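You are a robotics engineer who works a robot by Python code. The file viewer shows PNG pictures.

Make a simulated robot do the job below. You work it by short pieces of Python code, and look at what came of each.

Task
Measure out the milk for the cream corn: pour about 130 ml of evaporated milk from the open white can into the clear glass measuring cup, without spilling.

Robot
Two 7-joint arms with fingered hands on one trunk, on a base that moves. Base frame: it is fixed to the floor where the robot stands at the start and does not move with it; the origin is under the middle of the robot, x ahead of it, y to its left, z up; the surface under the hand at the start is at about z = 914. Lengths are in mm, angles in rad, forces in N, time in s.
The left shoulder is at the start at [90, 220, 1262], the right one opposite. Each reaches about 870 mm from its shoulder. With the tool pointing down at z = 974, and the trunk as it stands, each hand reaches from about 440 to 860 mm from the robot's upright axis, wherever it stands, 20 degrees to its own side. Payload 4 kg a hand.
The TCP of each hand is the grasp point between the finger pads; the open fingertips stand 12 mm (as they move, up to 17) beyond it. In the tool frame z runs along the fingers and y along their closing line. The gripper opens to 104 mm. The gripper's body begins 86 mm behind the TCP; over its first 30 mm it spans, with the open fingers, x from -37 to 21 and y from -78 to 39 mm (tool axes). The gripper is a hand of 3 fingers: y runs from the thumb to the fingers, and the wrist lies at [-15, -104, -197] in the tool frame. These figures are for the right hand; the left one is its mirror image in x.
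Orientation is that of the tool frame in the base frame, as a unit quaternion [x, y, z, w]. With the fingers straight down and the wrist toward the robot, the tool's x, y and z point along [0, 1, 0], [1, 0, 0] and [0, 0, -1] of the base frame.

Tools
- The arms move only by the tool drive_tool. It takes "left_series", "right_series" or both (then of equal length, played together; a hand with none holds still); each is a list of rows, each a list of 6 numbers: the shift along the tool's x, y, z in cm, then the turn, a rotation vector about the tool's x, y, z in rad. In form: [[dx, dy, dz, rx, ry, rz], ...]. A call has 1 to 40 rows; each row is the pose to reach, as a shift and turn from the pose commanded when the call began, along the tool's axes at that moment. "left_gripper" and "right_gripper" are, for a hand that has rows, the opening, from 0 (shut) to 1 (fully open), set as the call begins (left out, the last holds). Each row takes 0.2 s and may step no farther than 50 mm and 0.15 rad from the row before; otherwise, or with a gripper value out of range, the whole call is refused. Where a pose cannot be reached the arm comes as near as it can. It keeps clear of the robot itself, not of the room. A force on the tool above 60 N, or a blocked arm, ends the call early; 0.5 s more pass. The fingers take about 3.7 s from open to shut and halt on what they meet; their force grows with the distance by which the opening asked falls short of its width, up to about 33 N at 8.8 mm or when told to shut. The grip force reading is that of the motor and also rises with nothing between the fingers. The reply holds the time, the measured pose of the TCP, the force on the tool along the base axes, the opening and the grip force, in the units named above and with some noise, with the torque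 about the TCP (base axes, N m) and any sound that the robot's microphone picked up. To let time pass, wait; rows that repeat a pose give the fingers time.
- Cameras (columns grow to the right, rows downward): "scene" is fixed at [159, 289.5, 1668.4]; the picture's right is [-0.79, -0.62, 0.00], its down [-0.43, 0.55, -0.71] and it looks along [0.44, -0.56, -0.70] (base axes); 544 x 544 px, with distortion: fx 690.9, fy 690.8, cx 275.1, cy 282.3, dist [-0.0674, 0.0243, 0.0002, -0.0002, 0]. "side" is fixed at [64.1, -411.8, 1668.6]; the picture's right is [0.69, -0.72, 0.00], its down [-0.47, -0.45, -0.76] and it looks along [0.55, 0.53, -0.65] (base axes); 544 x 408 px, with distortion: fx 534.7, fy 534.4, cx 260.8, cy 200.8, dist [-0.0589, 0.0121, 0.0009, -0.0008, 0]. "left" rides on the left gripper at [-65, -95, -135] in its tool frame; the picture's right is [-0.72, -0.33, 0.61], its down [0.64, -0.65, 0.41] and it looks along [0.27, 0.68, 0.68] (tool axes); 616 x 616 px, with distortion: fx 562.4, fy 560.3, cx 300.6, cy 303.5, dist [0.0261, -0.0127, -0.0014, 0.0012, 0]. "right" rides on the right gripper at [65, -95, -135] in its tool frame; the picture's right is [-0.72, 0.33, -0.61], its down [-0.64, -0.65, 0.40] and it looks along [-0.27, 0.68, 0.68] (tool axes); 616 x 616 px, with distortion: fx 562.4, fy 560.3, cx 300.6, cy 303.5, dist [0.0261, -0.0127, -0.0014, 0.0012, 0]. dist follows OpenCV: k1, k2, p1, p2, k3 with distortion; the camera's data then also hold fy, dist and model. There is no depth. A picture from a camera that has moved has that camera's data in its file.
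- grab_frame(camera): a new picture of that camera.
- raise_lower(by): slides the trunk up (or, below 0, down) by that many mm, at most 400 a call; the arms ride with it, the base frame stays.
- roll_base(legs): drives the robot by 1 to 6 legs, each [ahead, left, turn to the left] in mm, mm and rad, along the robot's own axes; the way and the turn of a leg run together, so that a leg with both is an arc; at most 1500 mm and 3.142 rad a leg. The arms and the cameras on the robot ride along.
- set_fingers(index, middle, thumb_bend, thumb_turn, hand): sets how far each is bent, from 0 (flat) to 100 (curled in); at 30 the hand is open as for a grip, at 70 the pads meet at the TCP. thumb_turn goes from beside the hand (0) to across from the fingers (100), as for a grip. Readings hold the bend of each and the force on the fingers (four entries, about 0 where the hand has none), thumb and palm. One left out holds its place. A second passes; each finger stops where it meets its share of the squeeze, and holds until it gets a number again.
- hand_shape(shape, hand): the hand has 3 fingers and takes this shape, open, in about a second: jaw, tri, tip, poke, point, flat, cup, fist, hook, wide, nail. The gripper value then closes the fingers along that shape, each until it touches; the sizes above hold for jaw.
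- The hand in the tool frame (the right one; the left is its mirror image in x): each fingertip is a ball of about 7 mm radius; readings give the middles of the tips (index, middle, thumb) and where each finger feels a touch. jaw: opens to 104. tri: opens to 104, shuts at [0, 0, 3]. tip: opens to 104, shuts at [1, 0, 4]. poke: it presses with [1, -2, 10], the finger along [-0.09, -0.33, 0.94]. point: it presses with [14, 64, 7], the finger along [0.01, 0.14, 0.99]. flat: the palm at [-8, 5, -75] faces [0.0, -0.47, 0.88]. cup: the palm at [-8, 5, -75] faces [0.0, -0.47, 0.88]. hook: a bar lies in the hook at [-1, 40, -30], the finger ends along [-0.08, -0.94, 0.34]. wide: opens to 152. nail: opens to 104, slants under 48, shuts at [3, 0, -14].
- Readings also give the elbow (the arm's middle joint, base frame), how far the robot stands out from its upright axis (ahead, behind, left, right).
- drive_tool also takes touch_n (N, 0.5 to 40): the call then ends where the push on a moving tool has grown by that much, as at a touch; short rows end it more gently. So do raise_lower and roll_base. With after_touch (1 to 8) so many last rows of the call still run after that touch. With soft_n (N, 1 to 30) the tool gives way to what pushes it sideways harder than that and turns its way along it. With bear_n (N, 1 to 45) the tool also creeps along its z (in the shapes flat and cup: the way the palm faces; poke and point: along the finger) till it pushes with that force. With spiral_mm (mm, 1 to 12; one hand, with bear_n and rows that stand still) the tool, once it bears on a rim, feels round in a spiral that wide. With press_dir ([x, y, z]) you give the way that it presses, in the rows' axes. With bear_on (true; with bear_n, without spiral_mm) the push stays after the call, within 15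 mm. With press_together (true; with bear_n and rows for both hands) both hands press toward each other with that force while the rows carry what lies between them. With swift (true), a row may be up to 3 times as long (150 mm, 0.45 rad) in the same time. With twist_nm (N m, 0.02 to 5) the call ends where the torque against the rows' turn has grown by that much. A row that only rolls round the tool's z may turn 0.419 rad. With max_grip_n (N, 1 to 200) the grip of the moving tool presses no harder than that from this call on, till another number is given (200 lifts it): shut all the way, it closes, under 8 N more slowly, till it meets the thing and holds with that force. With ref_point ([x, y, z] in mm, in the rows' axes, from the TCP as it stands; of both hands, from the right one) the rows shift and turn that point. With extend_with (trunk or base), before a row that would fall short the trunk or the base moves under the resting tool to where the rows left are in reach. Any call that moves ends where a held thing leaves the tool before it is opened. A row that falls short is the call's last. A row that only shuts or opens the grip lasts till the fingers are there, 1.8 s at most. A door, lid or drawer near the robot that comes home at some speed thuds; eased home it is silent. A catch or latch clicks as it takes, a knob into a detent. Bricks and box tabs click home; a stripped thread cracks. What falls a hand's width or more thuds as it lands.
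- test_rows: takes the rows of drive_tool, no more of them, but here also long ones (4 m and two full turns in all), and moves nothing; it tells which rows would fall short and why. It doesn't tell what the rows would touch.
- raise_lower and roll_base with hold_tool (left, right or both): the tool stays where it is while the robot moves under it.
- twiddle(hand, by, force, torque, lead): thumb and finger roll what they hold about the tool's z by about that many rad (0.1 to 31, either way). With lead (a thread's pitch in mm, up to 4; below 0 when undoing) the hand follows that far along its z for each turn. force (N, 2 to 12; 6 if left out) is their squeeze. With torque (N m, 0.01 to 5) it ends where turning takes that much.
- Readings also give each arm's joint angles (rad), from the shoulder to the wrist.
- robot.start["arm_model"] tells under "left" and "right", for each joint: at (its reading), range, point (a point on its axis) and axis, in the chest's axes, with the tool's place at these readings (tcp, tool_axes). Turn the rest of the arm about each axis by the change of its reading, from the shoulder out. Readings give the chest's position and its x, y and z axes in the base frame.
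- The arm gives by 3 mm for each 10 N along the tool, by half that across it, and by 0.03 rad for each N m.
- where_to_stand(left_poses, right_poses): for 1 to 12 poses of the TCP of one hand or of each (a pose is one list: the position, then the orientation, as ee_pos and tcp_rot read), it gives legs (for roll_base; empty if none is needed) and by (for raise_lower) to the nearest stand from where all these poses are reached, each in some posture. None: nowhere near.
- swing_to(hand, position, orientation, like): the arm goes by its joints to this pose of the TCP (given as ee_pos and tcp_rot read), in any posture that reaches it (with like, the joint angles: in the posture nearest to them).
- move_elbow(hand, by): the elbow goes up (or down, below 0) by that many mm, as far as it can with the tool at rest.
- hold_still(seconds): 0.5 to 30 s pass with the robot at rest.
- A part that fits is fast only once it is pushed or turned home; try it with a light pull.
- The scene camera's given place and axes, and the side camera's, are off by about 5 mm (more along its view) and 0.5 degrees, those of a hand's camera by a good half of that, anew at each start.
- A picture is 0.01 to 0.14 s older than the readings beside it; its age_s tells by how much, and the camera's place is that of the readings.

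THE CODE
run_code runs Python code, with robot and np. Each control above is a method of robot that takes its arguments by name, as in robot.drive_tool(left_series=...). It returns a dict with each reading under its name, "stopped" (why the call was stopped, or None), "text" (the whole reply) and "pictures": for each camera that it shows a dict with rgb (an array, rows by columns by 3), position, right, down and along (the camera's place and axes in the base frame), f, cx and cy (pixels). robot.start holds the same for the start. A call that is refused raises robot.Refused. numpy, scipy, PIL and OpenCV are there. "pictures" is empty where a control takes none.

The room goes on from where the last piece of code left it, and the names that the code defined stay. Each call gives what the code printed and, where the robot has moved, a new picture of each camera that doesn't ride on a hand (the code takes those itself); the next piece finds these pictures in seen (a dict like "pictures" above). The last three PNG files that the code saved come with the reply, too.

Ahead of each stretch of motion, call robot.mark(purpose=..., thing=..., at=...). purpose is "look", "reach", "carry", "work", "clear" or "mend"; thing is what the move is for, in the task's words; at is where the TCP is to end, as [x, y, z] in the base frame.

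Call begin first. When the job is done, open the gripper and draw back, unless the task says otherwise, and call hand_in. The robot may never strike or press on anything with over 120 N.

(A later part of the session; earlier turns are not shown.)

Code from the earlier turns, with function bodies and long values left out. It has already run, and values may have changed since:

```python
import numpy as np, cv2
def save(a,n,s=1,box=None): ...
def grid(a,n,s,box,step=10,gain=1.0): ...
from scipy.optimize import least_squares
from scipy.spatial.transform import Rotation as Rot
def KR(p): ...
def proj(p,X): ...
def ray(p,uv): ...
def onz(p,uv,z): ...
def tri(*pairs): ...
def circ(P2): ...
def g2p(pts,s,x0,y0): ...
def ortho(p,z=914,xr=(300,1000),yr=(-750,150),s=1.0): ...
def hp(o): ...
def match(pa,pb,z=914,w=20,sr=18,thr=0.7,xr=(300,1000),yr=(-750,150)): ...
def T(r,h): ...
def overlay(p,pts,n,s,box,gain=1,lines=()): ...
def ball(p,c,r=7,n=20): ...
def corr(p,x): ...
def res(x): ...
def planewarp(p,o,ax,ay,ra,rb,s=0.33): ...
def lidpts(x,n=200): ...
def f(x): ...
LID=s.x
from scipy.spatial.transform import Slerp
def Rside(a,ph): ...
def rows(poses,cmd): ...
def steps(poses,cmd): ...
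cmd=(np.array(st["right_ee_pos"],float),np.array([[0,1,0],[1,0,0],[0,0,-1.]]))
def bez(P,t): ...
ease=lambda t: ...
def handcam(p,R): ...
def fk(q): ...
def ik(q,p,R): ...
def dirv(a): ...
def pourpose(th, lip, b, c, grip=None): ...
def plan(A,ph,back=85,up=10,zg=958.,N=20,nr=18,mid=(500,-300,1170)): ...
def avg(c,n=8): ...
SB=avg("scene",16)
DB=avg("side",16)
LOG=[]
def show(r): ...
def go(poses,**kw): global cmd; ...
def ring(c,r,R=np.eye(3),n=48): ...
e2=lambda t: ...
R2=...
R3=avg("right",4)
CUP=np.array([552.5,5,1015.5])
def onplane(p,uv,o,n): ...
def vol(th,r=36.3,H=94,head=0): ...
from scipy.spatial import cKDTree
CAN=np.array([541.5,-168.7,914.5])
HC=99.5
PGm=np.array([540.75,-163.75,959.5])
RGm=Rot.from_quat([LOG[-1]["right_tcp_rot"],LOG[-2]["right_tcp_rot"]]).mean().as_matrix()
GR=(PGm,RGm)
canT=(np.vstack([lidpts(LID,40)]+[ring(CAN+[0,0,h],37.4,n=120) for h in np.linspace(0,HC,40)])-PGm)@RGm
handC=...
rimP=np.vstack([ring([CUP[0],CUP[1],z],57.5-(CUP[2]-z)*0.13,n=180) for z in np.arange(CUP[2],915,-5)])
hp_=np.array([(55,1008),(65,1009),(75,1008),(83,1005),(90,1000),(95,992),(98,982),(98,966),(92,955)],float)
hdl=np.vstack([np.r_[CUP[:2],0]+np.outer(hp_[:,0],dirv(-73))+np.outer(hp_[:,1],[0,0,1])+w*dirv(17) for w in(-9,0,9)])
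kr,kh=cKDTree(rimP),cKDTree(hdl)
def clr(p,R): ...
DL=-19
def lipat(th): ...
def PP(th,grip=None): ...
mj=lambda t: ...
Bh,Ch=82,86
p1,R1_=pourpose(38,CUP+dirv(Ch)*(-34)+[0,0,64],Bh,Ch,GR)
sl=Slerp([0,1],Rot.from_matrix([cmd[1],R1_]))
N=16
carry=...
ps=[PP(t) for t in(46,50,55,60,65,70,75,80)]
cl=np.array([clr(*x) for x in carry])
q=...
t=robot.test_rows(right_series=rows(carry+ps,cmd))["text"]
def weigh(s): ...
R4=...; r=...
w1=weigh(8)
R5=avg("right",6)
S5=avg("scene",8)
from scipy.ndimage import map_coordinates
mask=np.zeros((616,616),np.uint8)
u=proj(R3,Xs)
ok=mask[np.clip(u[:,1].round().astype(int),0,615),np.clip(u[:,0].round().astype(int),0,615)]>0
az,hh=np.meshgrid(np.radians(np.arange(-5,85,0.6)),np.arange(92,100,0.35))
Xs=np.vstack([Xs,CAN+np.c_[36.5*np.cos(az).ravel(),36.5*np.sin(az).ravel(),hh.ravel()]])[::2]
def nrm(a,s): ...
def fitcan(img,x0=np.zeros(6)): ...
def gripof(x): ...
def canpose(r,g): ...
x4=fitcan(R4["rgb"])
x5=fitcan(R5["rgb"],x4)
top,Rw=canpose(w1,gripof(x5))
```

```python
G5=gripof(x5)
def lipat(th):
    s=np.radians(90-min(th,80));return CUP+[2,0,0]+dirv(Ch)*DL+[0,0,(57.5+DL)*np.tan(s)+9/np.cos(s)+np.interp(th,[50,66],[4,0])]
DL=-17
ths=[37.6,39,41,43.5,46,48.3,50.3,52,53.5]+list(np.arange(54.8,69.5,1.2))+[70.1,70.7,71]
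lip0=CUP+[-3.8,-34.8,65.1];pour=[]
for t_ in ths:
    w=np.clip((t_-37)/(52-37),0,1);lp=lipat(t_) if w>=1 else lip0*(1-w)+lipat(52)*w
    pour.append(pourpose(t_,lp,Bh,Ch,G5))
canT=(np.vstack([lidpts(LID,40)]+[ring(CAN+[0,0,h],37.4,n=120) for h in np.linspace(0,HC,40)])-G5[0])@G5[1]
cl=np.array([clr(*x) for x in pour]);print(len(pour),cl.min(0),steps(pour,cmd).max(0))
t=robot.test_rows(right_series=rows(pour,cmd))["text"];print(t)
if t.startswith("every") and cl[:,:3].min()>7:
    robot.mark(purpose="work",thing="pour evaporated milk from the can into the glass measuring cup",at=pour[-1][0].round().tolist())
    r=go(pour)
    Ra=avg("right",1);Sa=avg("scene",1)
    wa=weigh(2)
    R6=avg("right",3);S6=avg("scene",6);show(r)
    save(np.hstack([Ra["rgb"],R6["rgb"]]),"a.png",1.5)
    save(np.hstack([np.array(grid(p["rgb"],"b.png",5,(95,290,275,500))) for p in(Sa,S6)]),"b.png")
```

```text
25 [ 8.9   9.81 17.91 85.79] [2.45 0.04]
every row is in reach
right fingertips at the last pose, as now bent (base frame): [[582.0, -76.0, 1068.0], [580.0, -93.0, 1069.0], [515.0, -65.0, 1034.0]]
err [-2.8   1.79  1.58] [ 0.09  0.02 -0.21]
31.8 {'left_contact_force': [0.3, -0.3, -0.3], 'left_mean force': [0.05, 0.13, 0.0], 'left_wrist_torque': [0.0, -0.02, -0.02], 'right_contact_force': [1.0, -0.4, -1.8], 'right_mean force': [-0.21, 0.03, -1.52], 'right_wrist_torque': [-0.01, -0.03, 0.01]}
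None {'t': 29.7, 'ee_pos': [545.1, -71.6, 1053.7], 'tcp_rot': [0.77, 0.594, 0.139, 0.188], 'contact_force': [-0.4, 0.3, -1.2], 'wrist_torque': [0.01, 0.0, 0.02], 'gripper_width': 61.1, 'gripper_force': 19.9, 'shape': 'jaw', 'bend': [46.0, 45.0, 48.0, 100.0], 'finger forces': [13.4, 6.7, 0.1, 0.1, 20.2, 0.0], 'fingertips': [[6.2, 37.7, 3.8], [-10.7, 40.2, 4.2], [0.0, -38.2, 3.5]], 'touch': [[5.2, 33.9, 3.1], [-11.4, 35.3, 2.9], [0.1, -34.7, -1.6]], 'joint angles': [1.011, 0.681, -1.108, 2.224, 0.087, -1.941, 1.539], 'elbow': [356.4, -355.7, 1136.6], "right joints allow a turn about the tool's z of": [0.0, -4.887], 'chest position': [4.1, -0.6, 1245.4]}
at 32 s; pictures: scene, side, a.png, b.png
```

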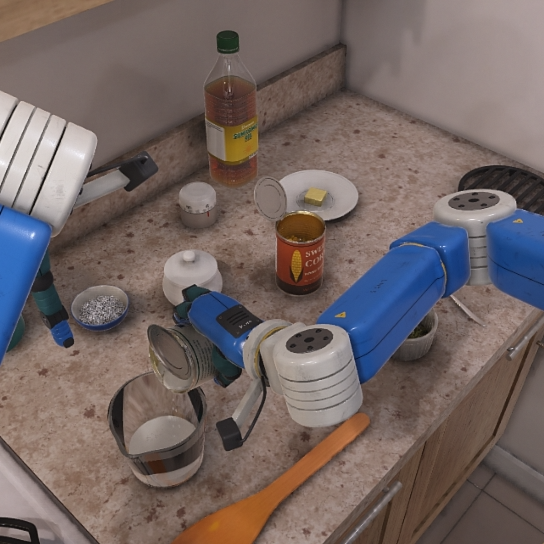

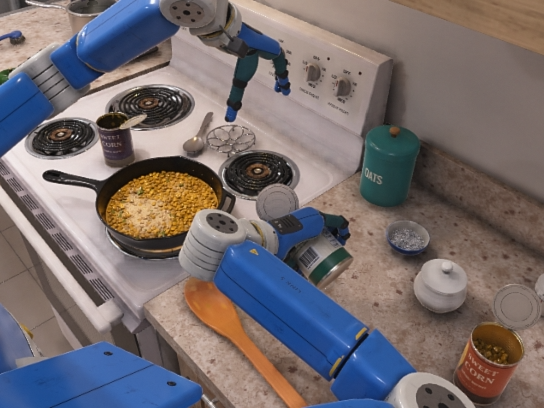

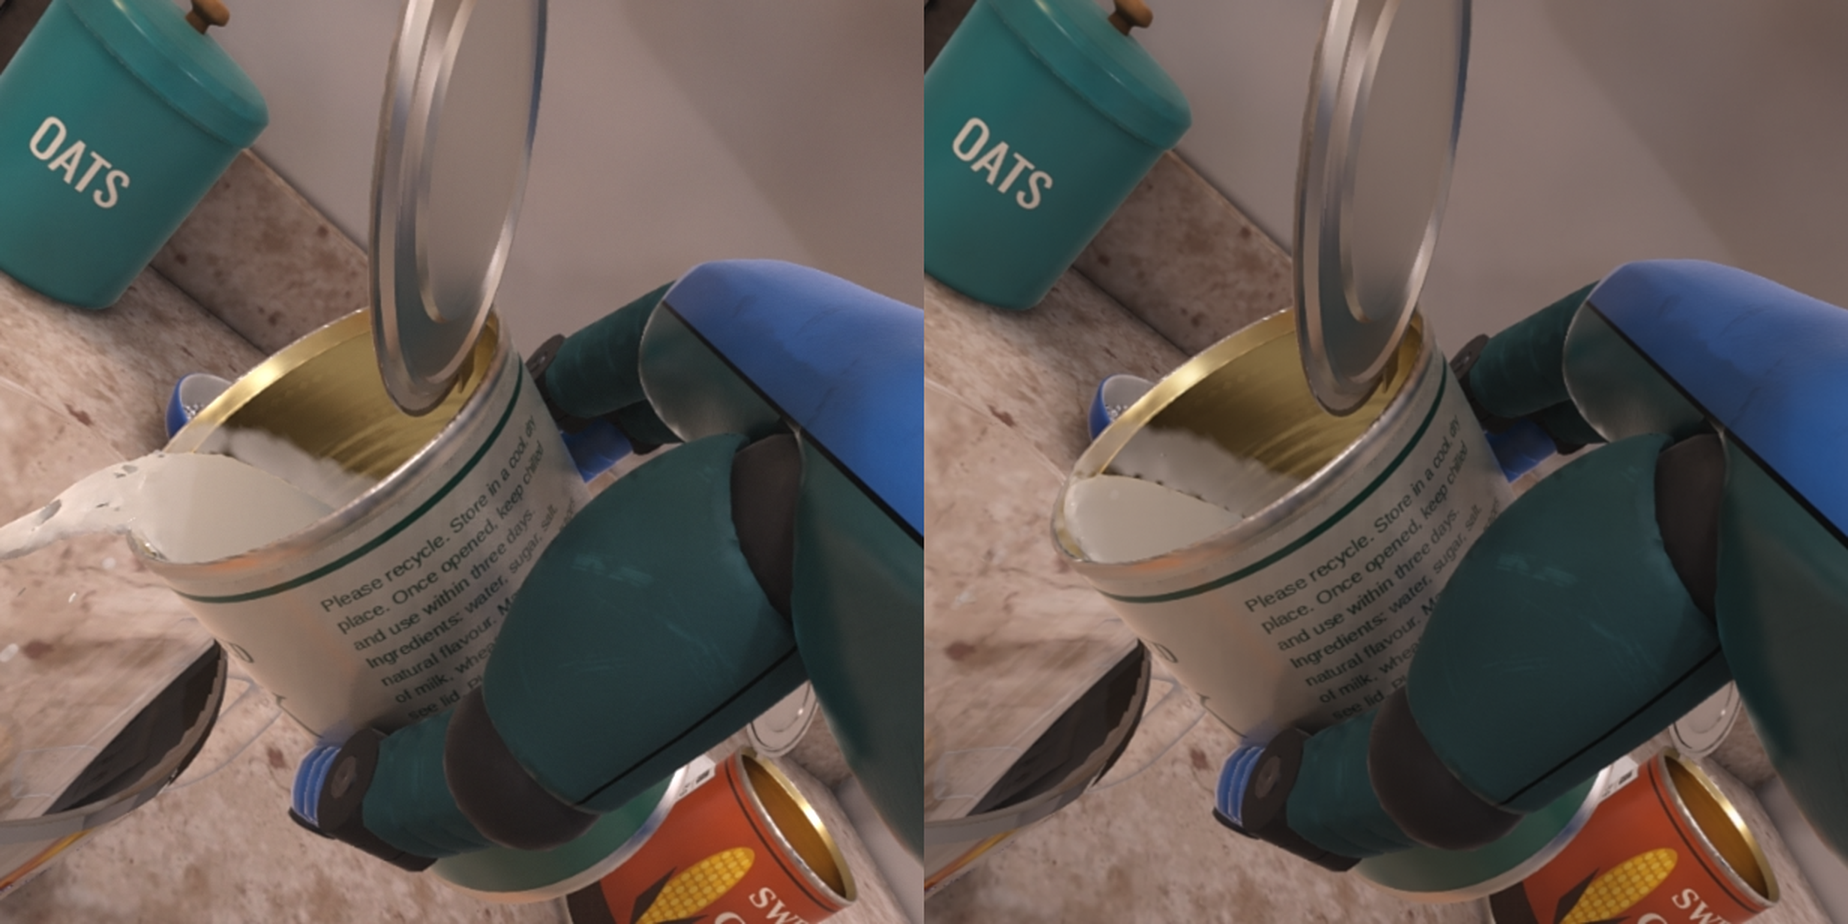

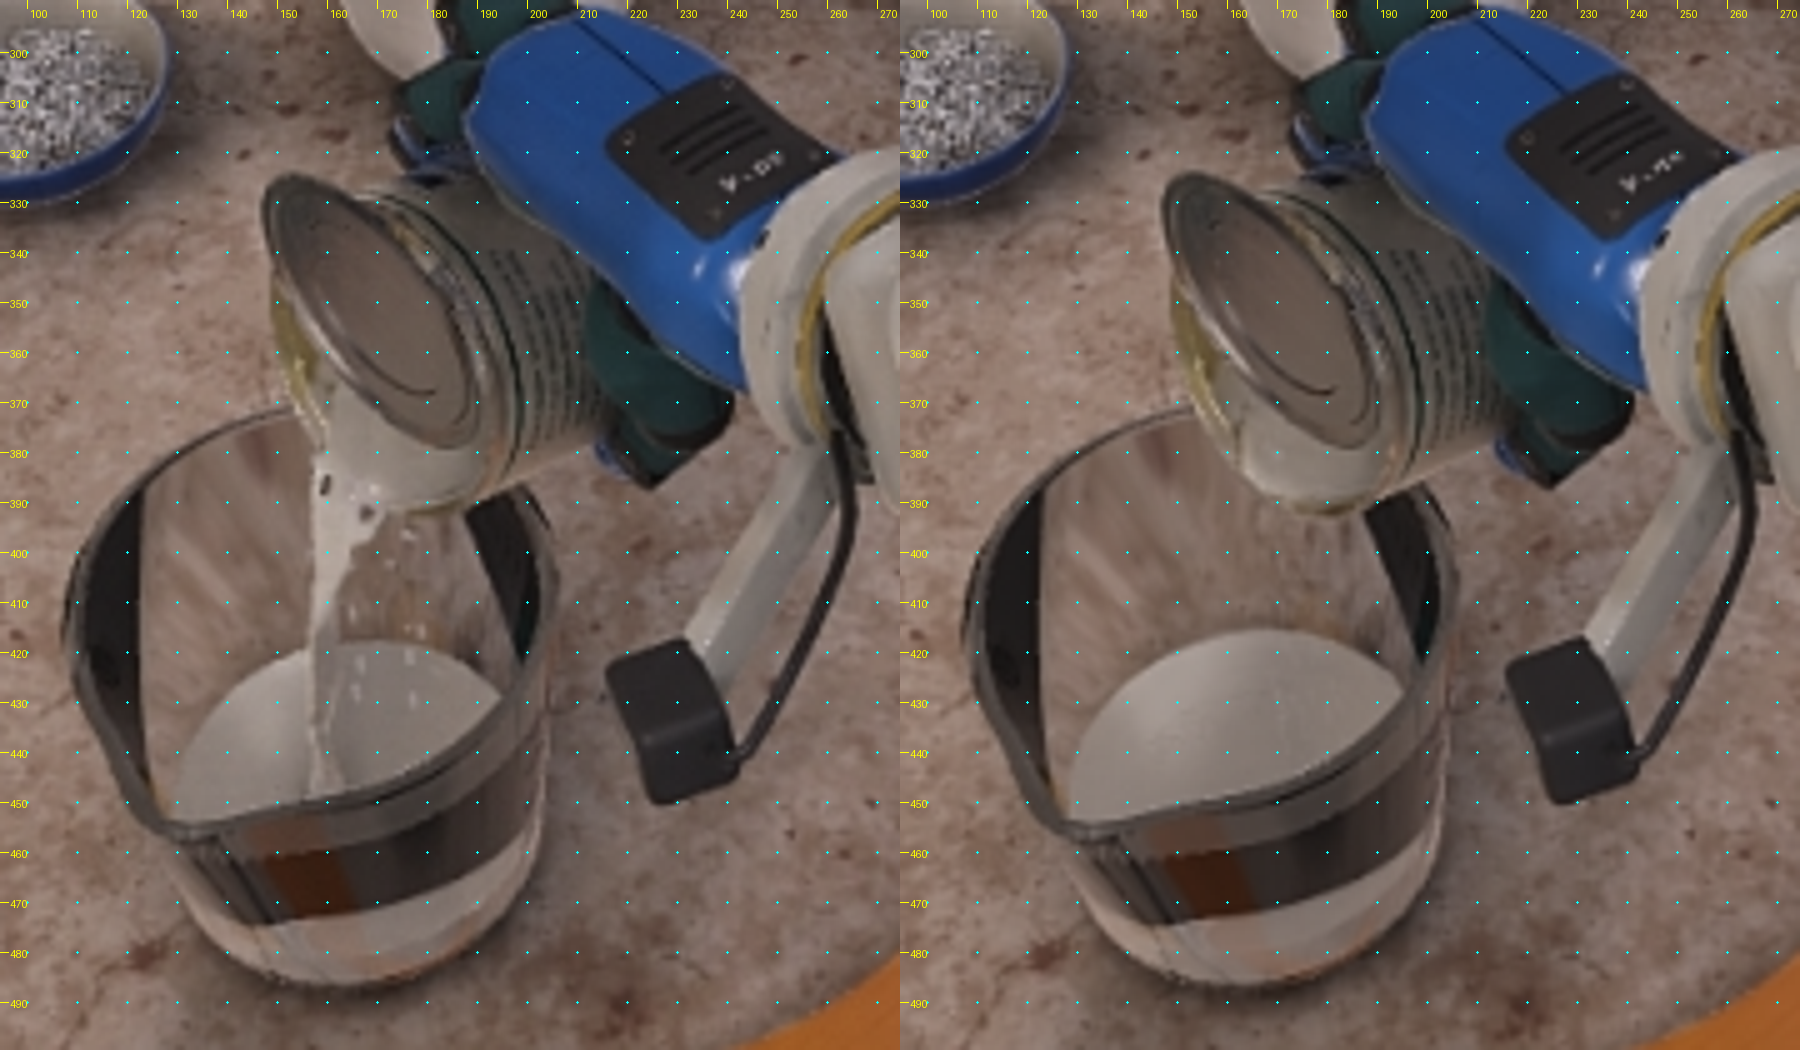

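```python
w2=weigh(8)
R7=avg("right",4);S7=avg("scene",12)
x7=fitcan(R7["rgb"],x5);top,Rw=canpose(w2,gripof(x7))
def level(p,lo=400,hi=440):
    d=cv2.GaussianBlur((p["rgb"][:,:,2]/p["rgb"][380:480,20:90,2].mean()-SB["rgb"][:,:,2]/SB["rgb"][380:480,20:90,2].mean()).astype(np.float32),(0,0),0.7)
    c=np.array([165.,449]);pts=[]
    for a in np.radians(np.arange(186,318,4)):
        v=np.array([np.cos(a),np.sin(a)]);s=np.arange(29,43,0.1);uv=c+np.outer(s,v);g=-np.gradient(map_coordinates(d,uv.T[::-1],order=3));pts.append(uv[g.argmax()])
    pts=np.array(pts)
    for z in range(930,948,2):
        Xp=onz(p,pts,z);rr=np.linalg.norm(Xp[:,:2]-(552.8,3.7),axis=1);print(z,circ(Xp),rr.mean().round(2),rr.std().round(2))
    return pts
lv=level(S7)
overlay(S7,onz(S7,lv,935),"a.png",9,(100,380,220,500),gain=1.3)
grid(R7["rgb"],"b.png",6,(70,260,250,400))
```

```text
42.2 {'left_contact_force': [0.1, -0.2, 0.1], 'left_mean force': [0.04, -0.05, 0.01], 'left_wrist_torque': [0.0, 0.02, 0.04], 'right_contact_force': [-0.5, -0.4, -1.2], 'right_mean force': [0.1, -0.05, -1.31], 'right_wrist_torque': [-0.02, 0.01, 0.01]}
slip [-0.3   0.14 -0.15  0.4  -0.07 -0.2 ] rms 0.39
tilt 71.48 heading 85.4 lip-cup [ -1.28 -14.91  24.66]
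930 [559.82  -2.38  42.65   0.74] 49.98 2.1
932 [558.74  -1.59  42.54   0.73] 48.75 1.9
934 [557.66  -0.81  42.42   0.73] 47.54 1.7
936 [556.58  -0.02  42.31   0.73] 46.34 1.49
938 [555.49   0.76  42.19   0.73] 45.15 1.29
940 [554.41   1.55  42.07   0.73] 43.97 1.11
942 [553.33   2.33  41.96   0.72] 42.81 0.96
944 [552.25   3.12  41.84   0.72] 41.67 0.87
946 [551.17   3.9   41.73   0.72] 40.53 0.88
at 42 s; pictures: scene, side, a.png, b.png
```

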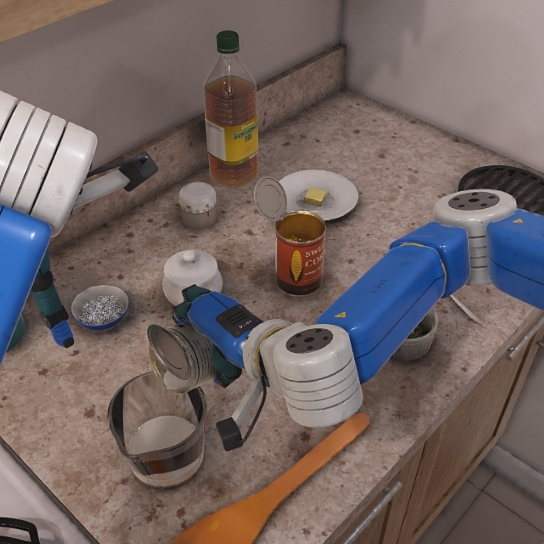

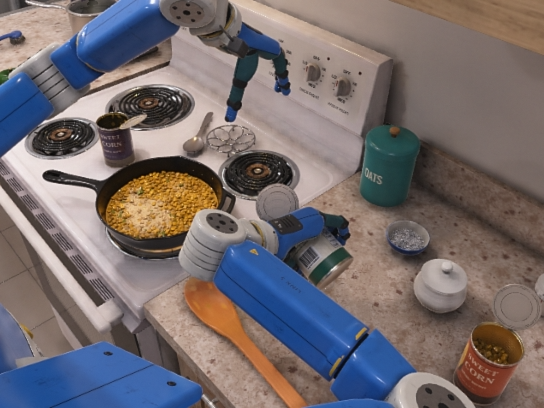

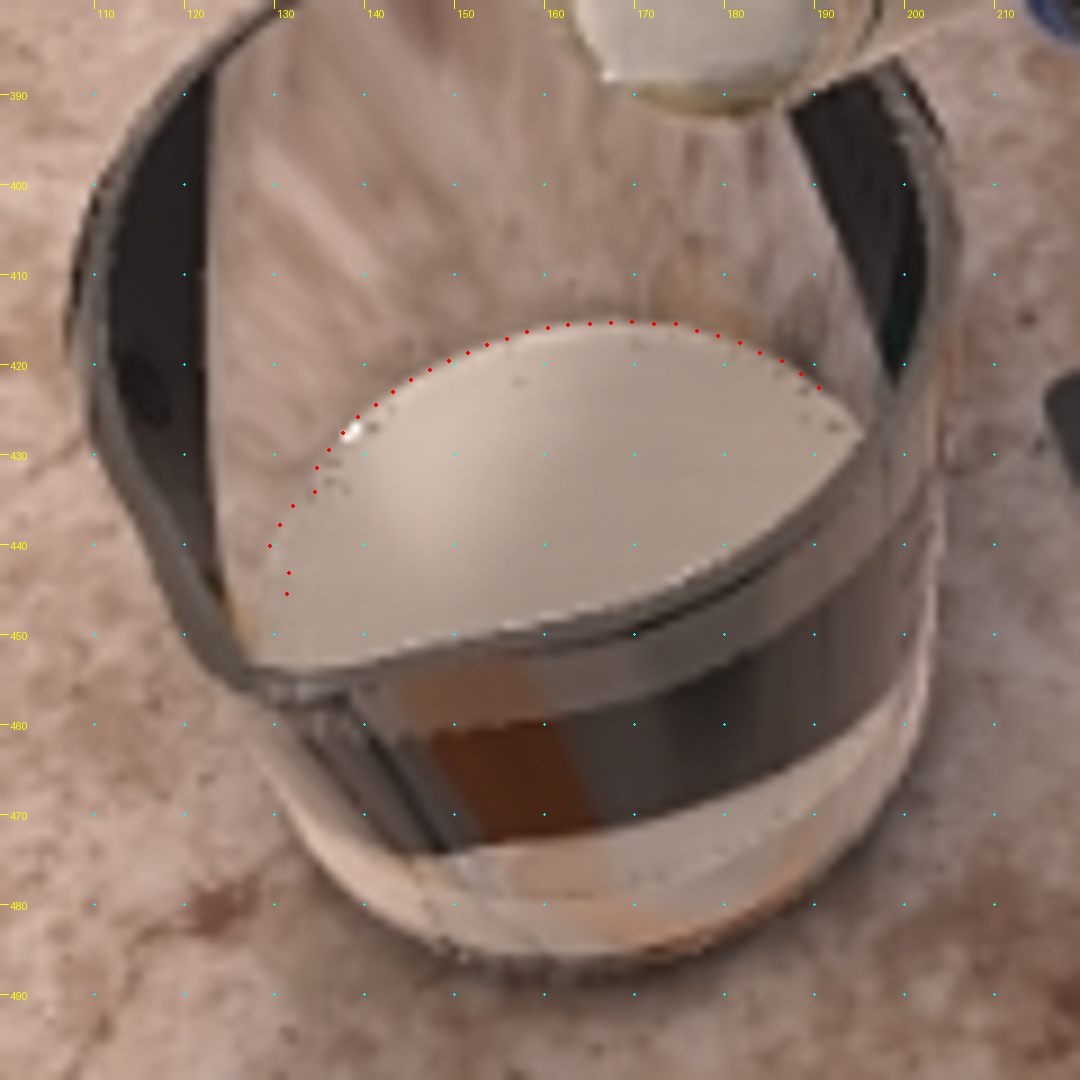

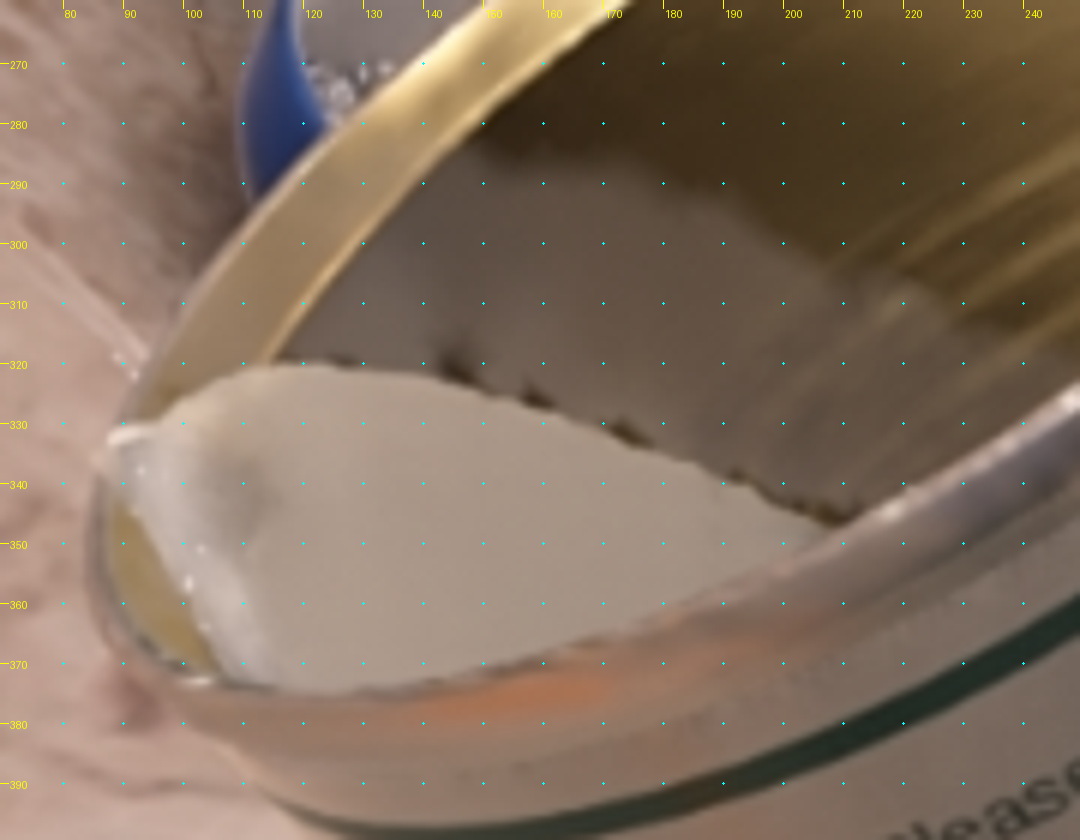

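```python
def enh(a,box):
    x0,y0,x1,y1=box;g=a.mean(2,keepdims=True);m=cv2.GaussianBlur(a.astype(np.float32),(0,0),6);return np.clip(128+(a-m)*4+(m-128)*0.7,0,255)
b=(100,360,220,500)
save(np.hstack([np.array(grid(enh(p["rgb"],b),"a.png",8,b)) for p in(SB,S7)]),"a.png")
b=(240,212,345,320);grid(enh(DB["rgb"],b),"b.png",11,b)
save(np.hstack([np.array(grid(p["rgb"],"c.png",3,(0,350,200,616),step=20)) for p in(R3,R5,R7)]),"c.png")
lv2=np.delete(lv,[0,1,5],0)
for z in range(936,946,2):
    Xp=onz(S7,lv2,z);print(z,circ(Xp))
```

```text
936 [554.74   1.69  44.49   0.18]
938 [553.66   2.46  44.36   0.18]
940 [552.59   3.24  44.24   0.18]
942 [551.51   4.02  44.12   0.18]
944 [550.44   4.8   44.     0.18]
at 42 s; pictures: a.png, b.png, c.png
```

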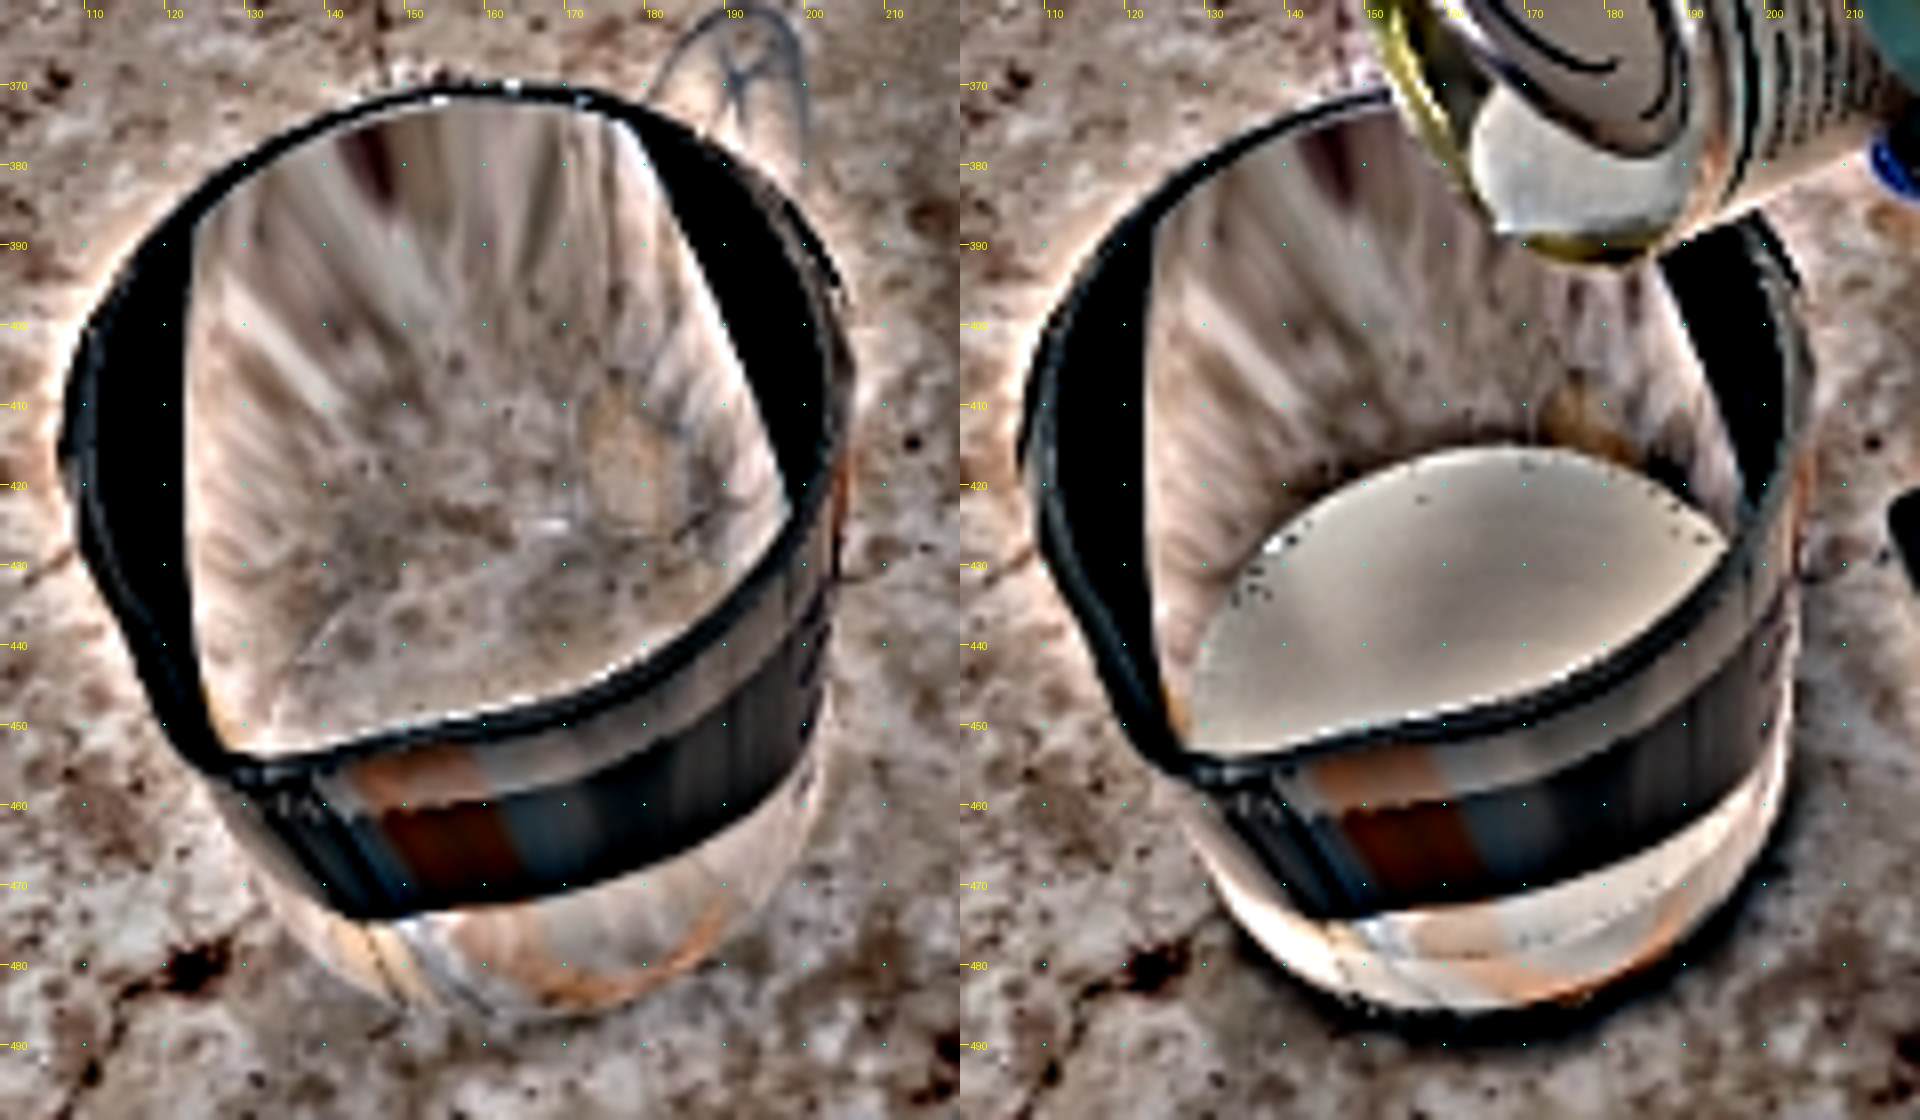

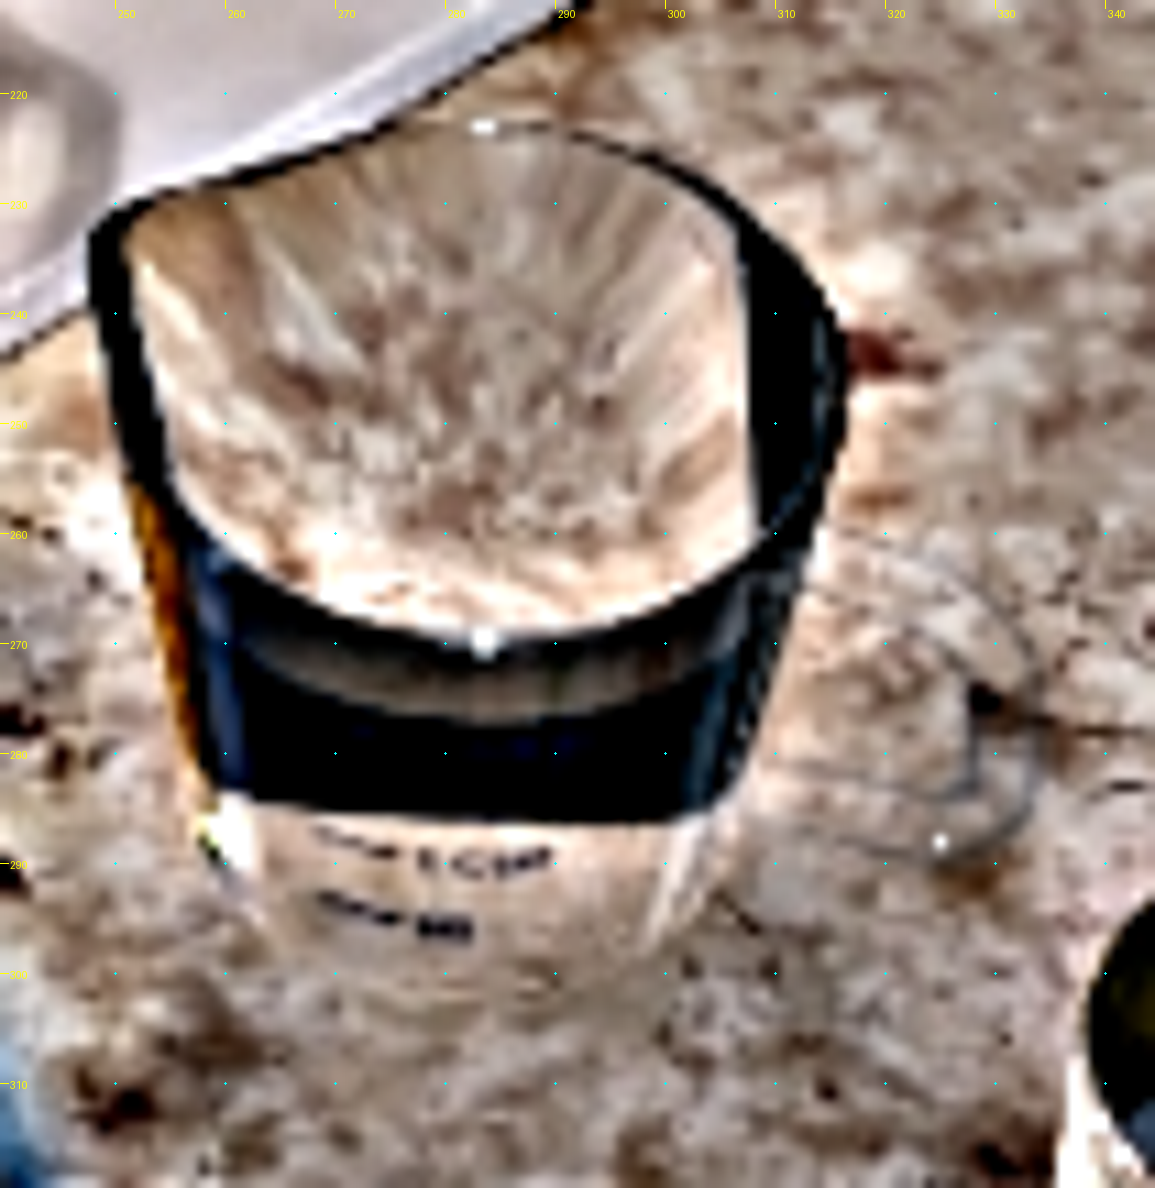

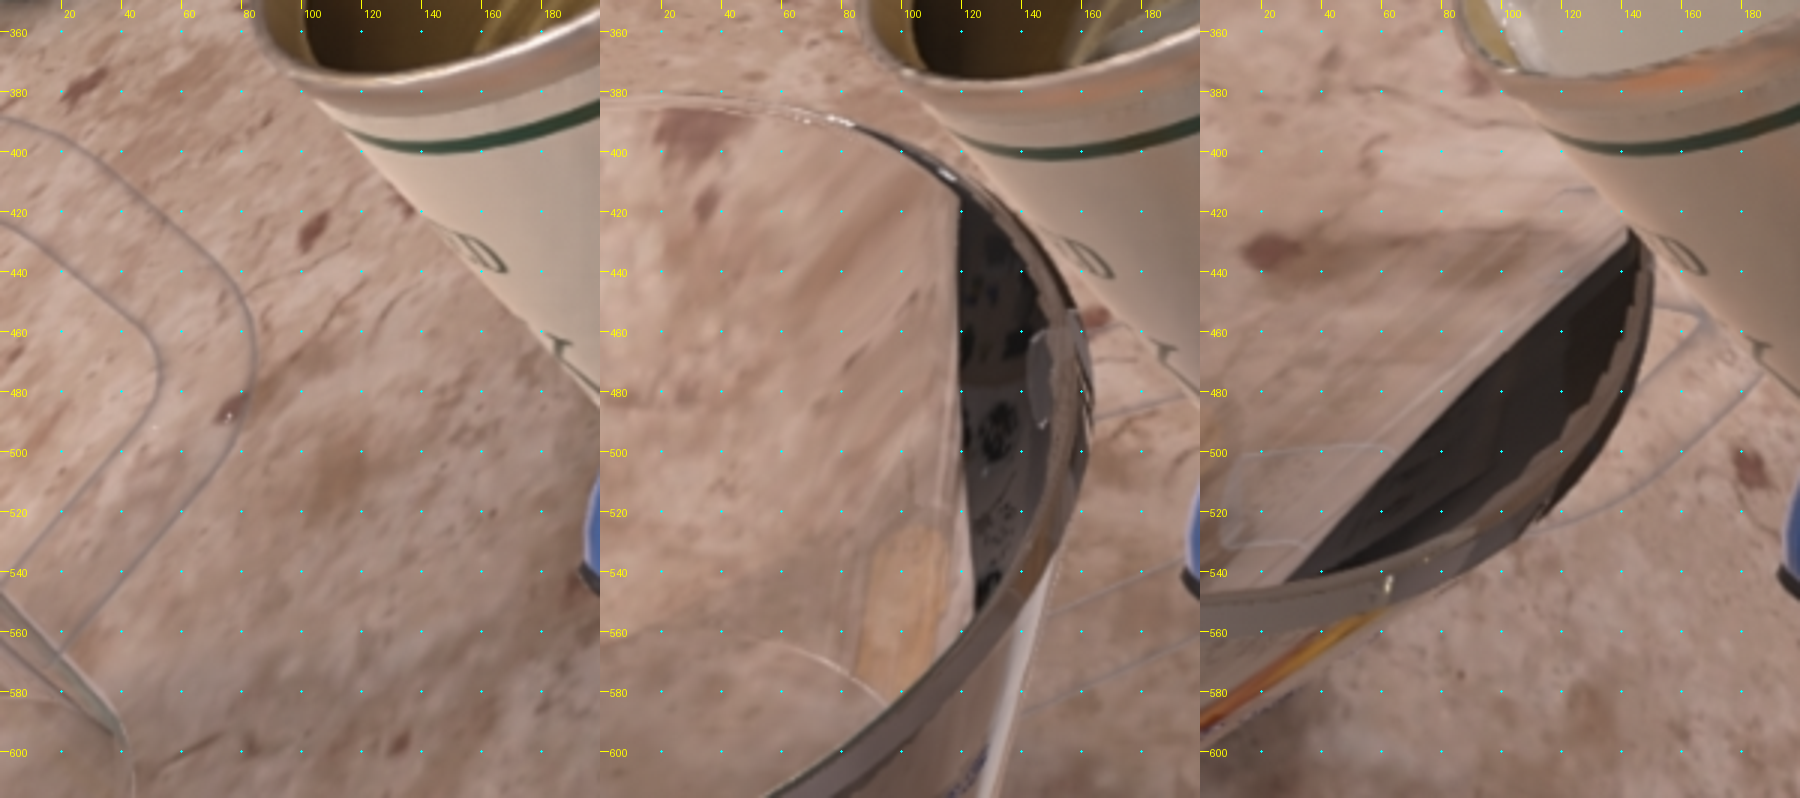

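```python
fl=g2p([(275,715),(300,660),(335,615),(400,570),(470,540),(550,527),(640,537),(700,560)],8,100,360)
for z in(916,918,920,922,924,926):
    Xp=onz(SB,fl,z);print("floor",z,circ(Xp),np.linalg.norm(Xp[:,:2]-(552.8,3.4),axis=1).mean().round(1))
hl=[(283.5,222.9),(283.6,269.8)]
for z in(1013,1015,1017,1019):
    Xp=onz(DB,hl,z);print("hl",z,Xp.mean(0),np.linalg.norm(Xp[0]-Xp[1])/2)
rimo=g2p([(20,94),(130,94),(250,120),(350,170),(430,238),(478,320),(495,410),(485,490),(455,560)],3,0,350)
rimi=g2p([(20,104),(130,105),(250,128),(340,183),(410,260),(445,350),(450,440),(425,540),(370,630),(280,715),(180,790)],3,0,350)
for z in(1013,1015,1017,1019): print("R5",z,circ(onz(R5,rimo,z)),circ(onz(R5,rimi,z)))
f5=g2p([(160,640),(220,660),(260,682),(285,705)],3,0,350)
print([(z,np.linalg.norm(onz(R5,f5,z)[:,:2]-(552.8,4.5),axis=1).round(1)) for z in(918,921,924)])
r_in=lambda z:44.3+(z-939.5)*(52.3-44.3)/(1015-939.5)
def cv_(z0,z1): z=np.linspace(z0,z1,200);return (np.pi*r_in(z)**2).mean()*(z1-z0)/1000
print([(z0,round(cv_(z0,939.5))) for z0 in(920,921,922,923)])
for c in((553.8,3),(552.5,1.9)):
  zs=np.arange(925,980,.1);mz=[]
  for uv in([(268.5,287),(275,289.2)],[(268.7,293.4),(275.8,295.8)]):
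    mz.append(zs[np.argmin([abs(np.linalg.norm(onz(DB,uv,z)[:,:2]-c,axis=1).mean()-r_in(z)-4.9) for z in zs])])
  print(c,mz,cv_(mz[1],mz[0]))
print([(t,[round(np.pi*36.3**2*(95-49.5)/1000-vol(t,36.3,95,h)) for h in(1,2,3)]) for t in(71,71.5,74,75,76,77,78)])
```

```text
floor 916 [555.05   1.3   42.46   0.23] 44.8
floor 918 [554.     2.06  42.35   0.23] 43.7
floor 920 [552.95   2.82  42.23   0.23] 42.5
floor 922 [551.91   3.58  42.12   0.23] 41.4
floor 924 [550.86   4.34  42.01   0.23] 40.3
floor 926 [549.81   5.1   41.89   0.23] 39.2
hl 1013 [ 555.44    3.36 1013.  ] 55.6732060182748
hl 1015 [ 553.95    2.08 1015.  ] 55.502391614019544
hl 1017 [ 552.45    0.81 1017.  ] 55.33157720976433
hl 1019 [ 550.96   -0.46 1019.  ] 55.16076280550908
R5 1013 [554.78   7.53  58.9    0.34] [556.19   8.55  55.58   0.67]
R5 1015 [552.99   6.9   58.17   0.34] [554.38   7.9   54.89   0.66]
R5 1017 [551.2    6.26  57.44   0.34] [552.58   7.25  54.19   0.65]
R5 1019 [549.41   5.63  56.7    0.33] [550.77   6.61  53.5    0.64]
[(918, array([44.4, 43.8, 43.6, 43.2])), (921, array([42.4, 42. , 42.1, 41.9])), (924, array([40.4, 40.4, 40.7, 40.7]))]
[(920, 115), (921, 109), (922, 103), (923, 98)]
(553.8, 3) [np.float64(958.7000000000077), np.float64(939.1000000000032)] 126.35807346513549
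(552.5, 1.9) [np.float64(961.1000000000082), np.float64(941.5000000000038)] 127.78062412214143
[(71, [110, 104, 98]), (71.5, [113, 107, 101]), (74, [127, 121, 116]), (75, [132, 127, 121]), (76, [137, 132, 127]), (77, [142, 137, 132]), (78, [147, 142, 137])]
at 42 s; pictures: none, as the robot has not moved
```

```python
pour2=[pourpose(t_,lipat(t_),Bh,Ch,G5) for t_ in(71.9,73.3,74.6,75.3)]
t=robot.test_rows(right_series=rows(pour2,cmd))["text"];print(t,np.array([clr(*x) for x in pour2]).min(0))
if t.startswith("every"):
    robot.mark(purpose="work",thing="pour evaporated milk from the can into the glass measuring cup",at=pour2[-1][0].round().tolist())
    r=go(pour2)
    wb=weigh(2.5);w3=weigh(5)
    R8=avg("right",3);S8=avg("scene",12);show(w3)
    x8=fitcan(R8["rgb"],x7);canpose(w3,gripof(x8))
def level(p):
    a=p["rgb"];d=cv2.GaussianBlur((a[:,:,1]-0.75*a[:,:,0]).astype(np.float32),(0,0),0.6)
    c=np.array([165.,448]);pts=[]
    for an in np.radians(np.arange(190,318,3)):
        v=np.array([np.cos(an),np.sin(an)]);s=np.arange(30,40,0.05);uv=c+np.outer(s,v);g=-np.gradient(map_coordinates(d,uv.T[::-1],order=3));pts.append(uv[g.argmax()])
    pts=np.array(pts);zs=np.arange(930,955,.05)
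    e=[np.median(np.linalg.norm(onz(p,pts,z)[:,:2]-(552.8,3.1),axis=1))-r_in(z) for z in zs]
    return zs[np.argmin(np.abs(e))],pts
z7,_=level(S7);z8,lv=level(S8);print(z7,z8,"added",cv_(z7,z8),"total",cv_(921,939.5+z8-z7))
overlay(S8,onz(S8,lv,935),"a.png",8,(100,370,220,500),gain=1.3);save(R8["rgb"],"b.png",1.5)
```

```text
every row is in reach
right fingertips at the last pose, as now bent (base frame): [[582.0, -74.0, 1069.0], [580.0, -90.0, 1071.0], [515.0, -65.0, 1035.0]] [ 8.9  13.84 18.79 92.7 ]
err [-0.58  0.94  2.42] [ 0.06 -0.12 -0.34]
45.9 {'left_contact_force': [-0.8, 0.1, 0.2], 'left_mean force': [0.09, 0.09, -0.24], 'left_wrist_torque': [0.01, -0.02, 0.0], 'right_contact_force': [0.7, 0.4, -1.6], 'right_mean force': [0.04, -0.15, -1.08], 'right_wrist_torque': [-0.01, -0.01, -0.01]}
50.9 {'left_contact_force': [-0.5, -0.3, 0.7], 'left_mean force': [-0.05, 0.1, 0.01], 'left_wrist_torque': [0.04, 0.0, 0.01], 'right_contact_force': [-1.4, 0.4, -1.5], 'right_mean force': [-0.01, -0.09, -1.09], 'right_wrist_torque': [-0.02, 0.01, -0.03]}
None {'t': 50.9, 'ee_pos': [547.3, -71.2, 1055.6], 'tcp_rot': [0.763, 0.598, 0.115, 0.216], 'contact_force': [-1.4, 0.4, -1.5], 'mean force': [-0.01, -0.09, -1.09], 'wrist_torque': [-0.02, 0.01, -0.03], 'gripper_width': 61.1, 'gripper_force': 20.2, 'shape': 'jaw', 'bend': [46.0, 45.0, 48.0, 100.0], 'finger forces': [13.4, 6.8, 0.0, 0.0, 19.9, 0.0], 'fingertips': [[6.2, 37.7, 3.8], [-10.7, 40.2, 4.2], [0.0, -38.2, 3.5]], 'touch': [[6.1, 34.5, 3.1], [-11.5, 34.7, 3.1], [1.2, -34.9, 0.3]], 'joint angles': [1.044, 0.66, -1.14, 2.201, 0.082, -1.983, 1.496], 'elbow': [361.3, -349.9, 1144.0], 'chest position': [4.0, -0.5, 1245.4]}
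slip [-0.3   0.12 -0.13  0.33 -0.02 -0.2 ] rms 0.38
tilt 75.85 heading 85.1 lip-cup [  1.1  -15.83  21.8 ]
939.4999999999914 943.249999999988 added 23.328038530113282 total 132.41459462402045
at 51 s; pictures: scene, side, a.png, b.png
```

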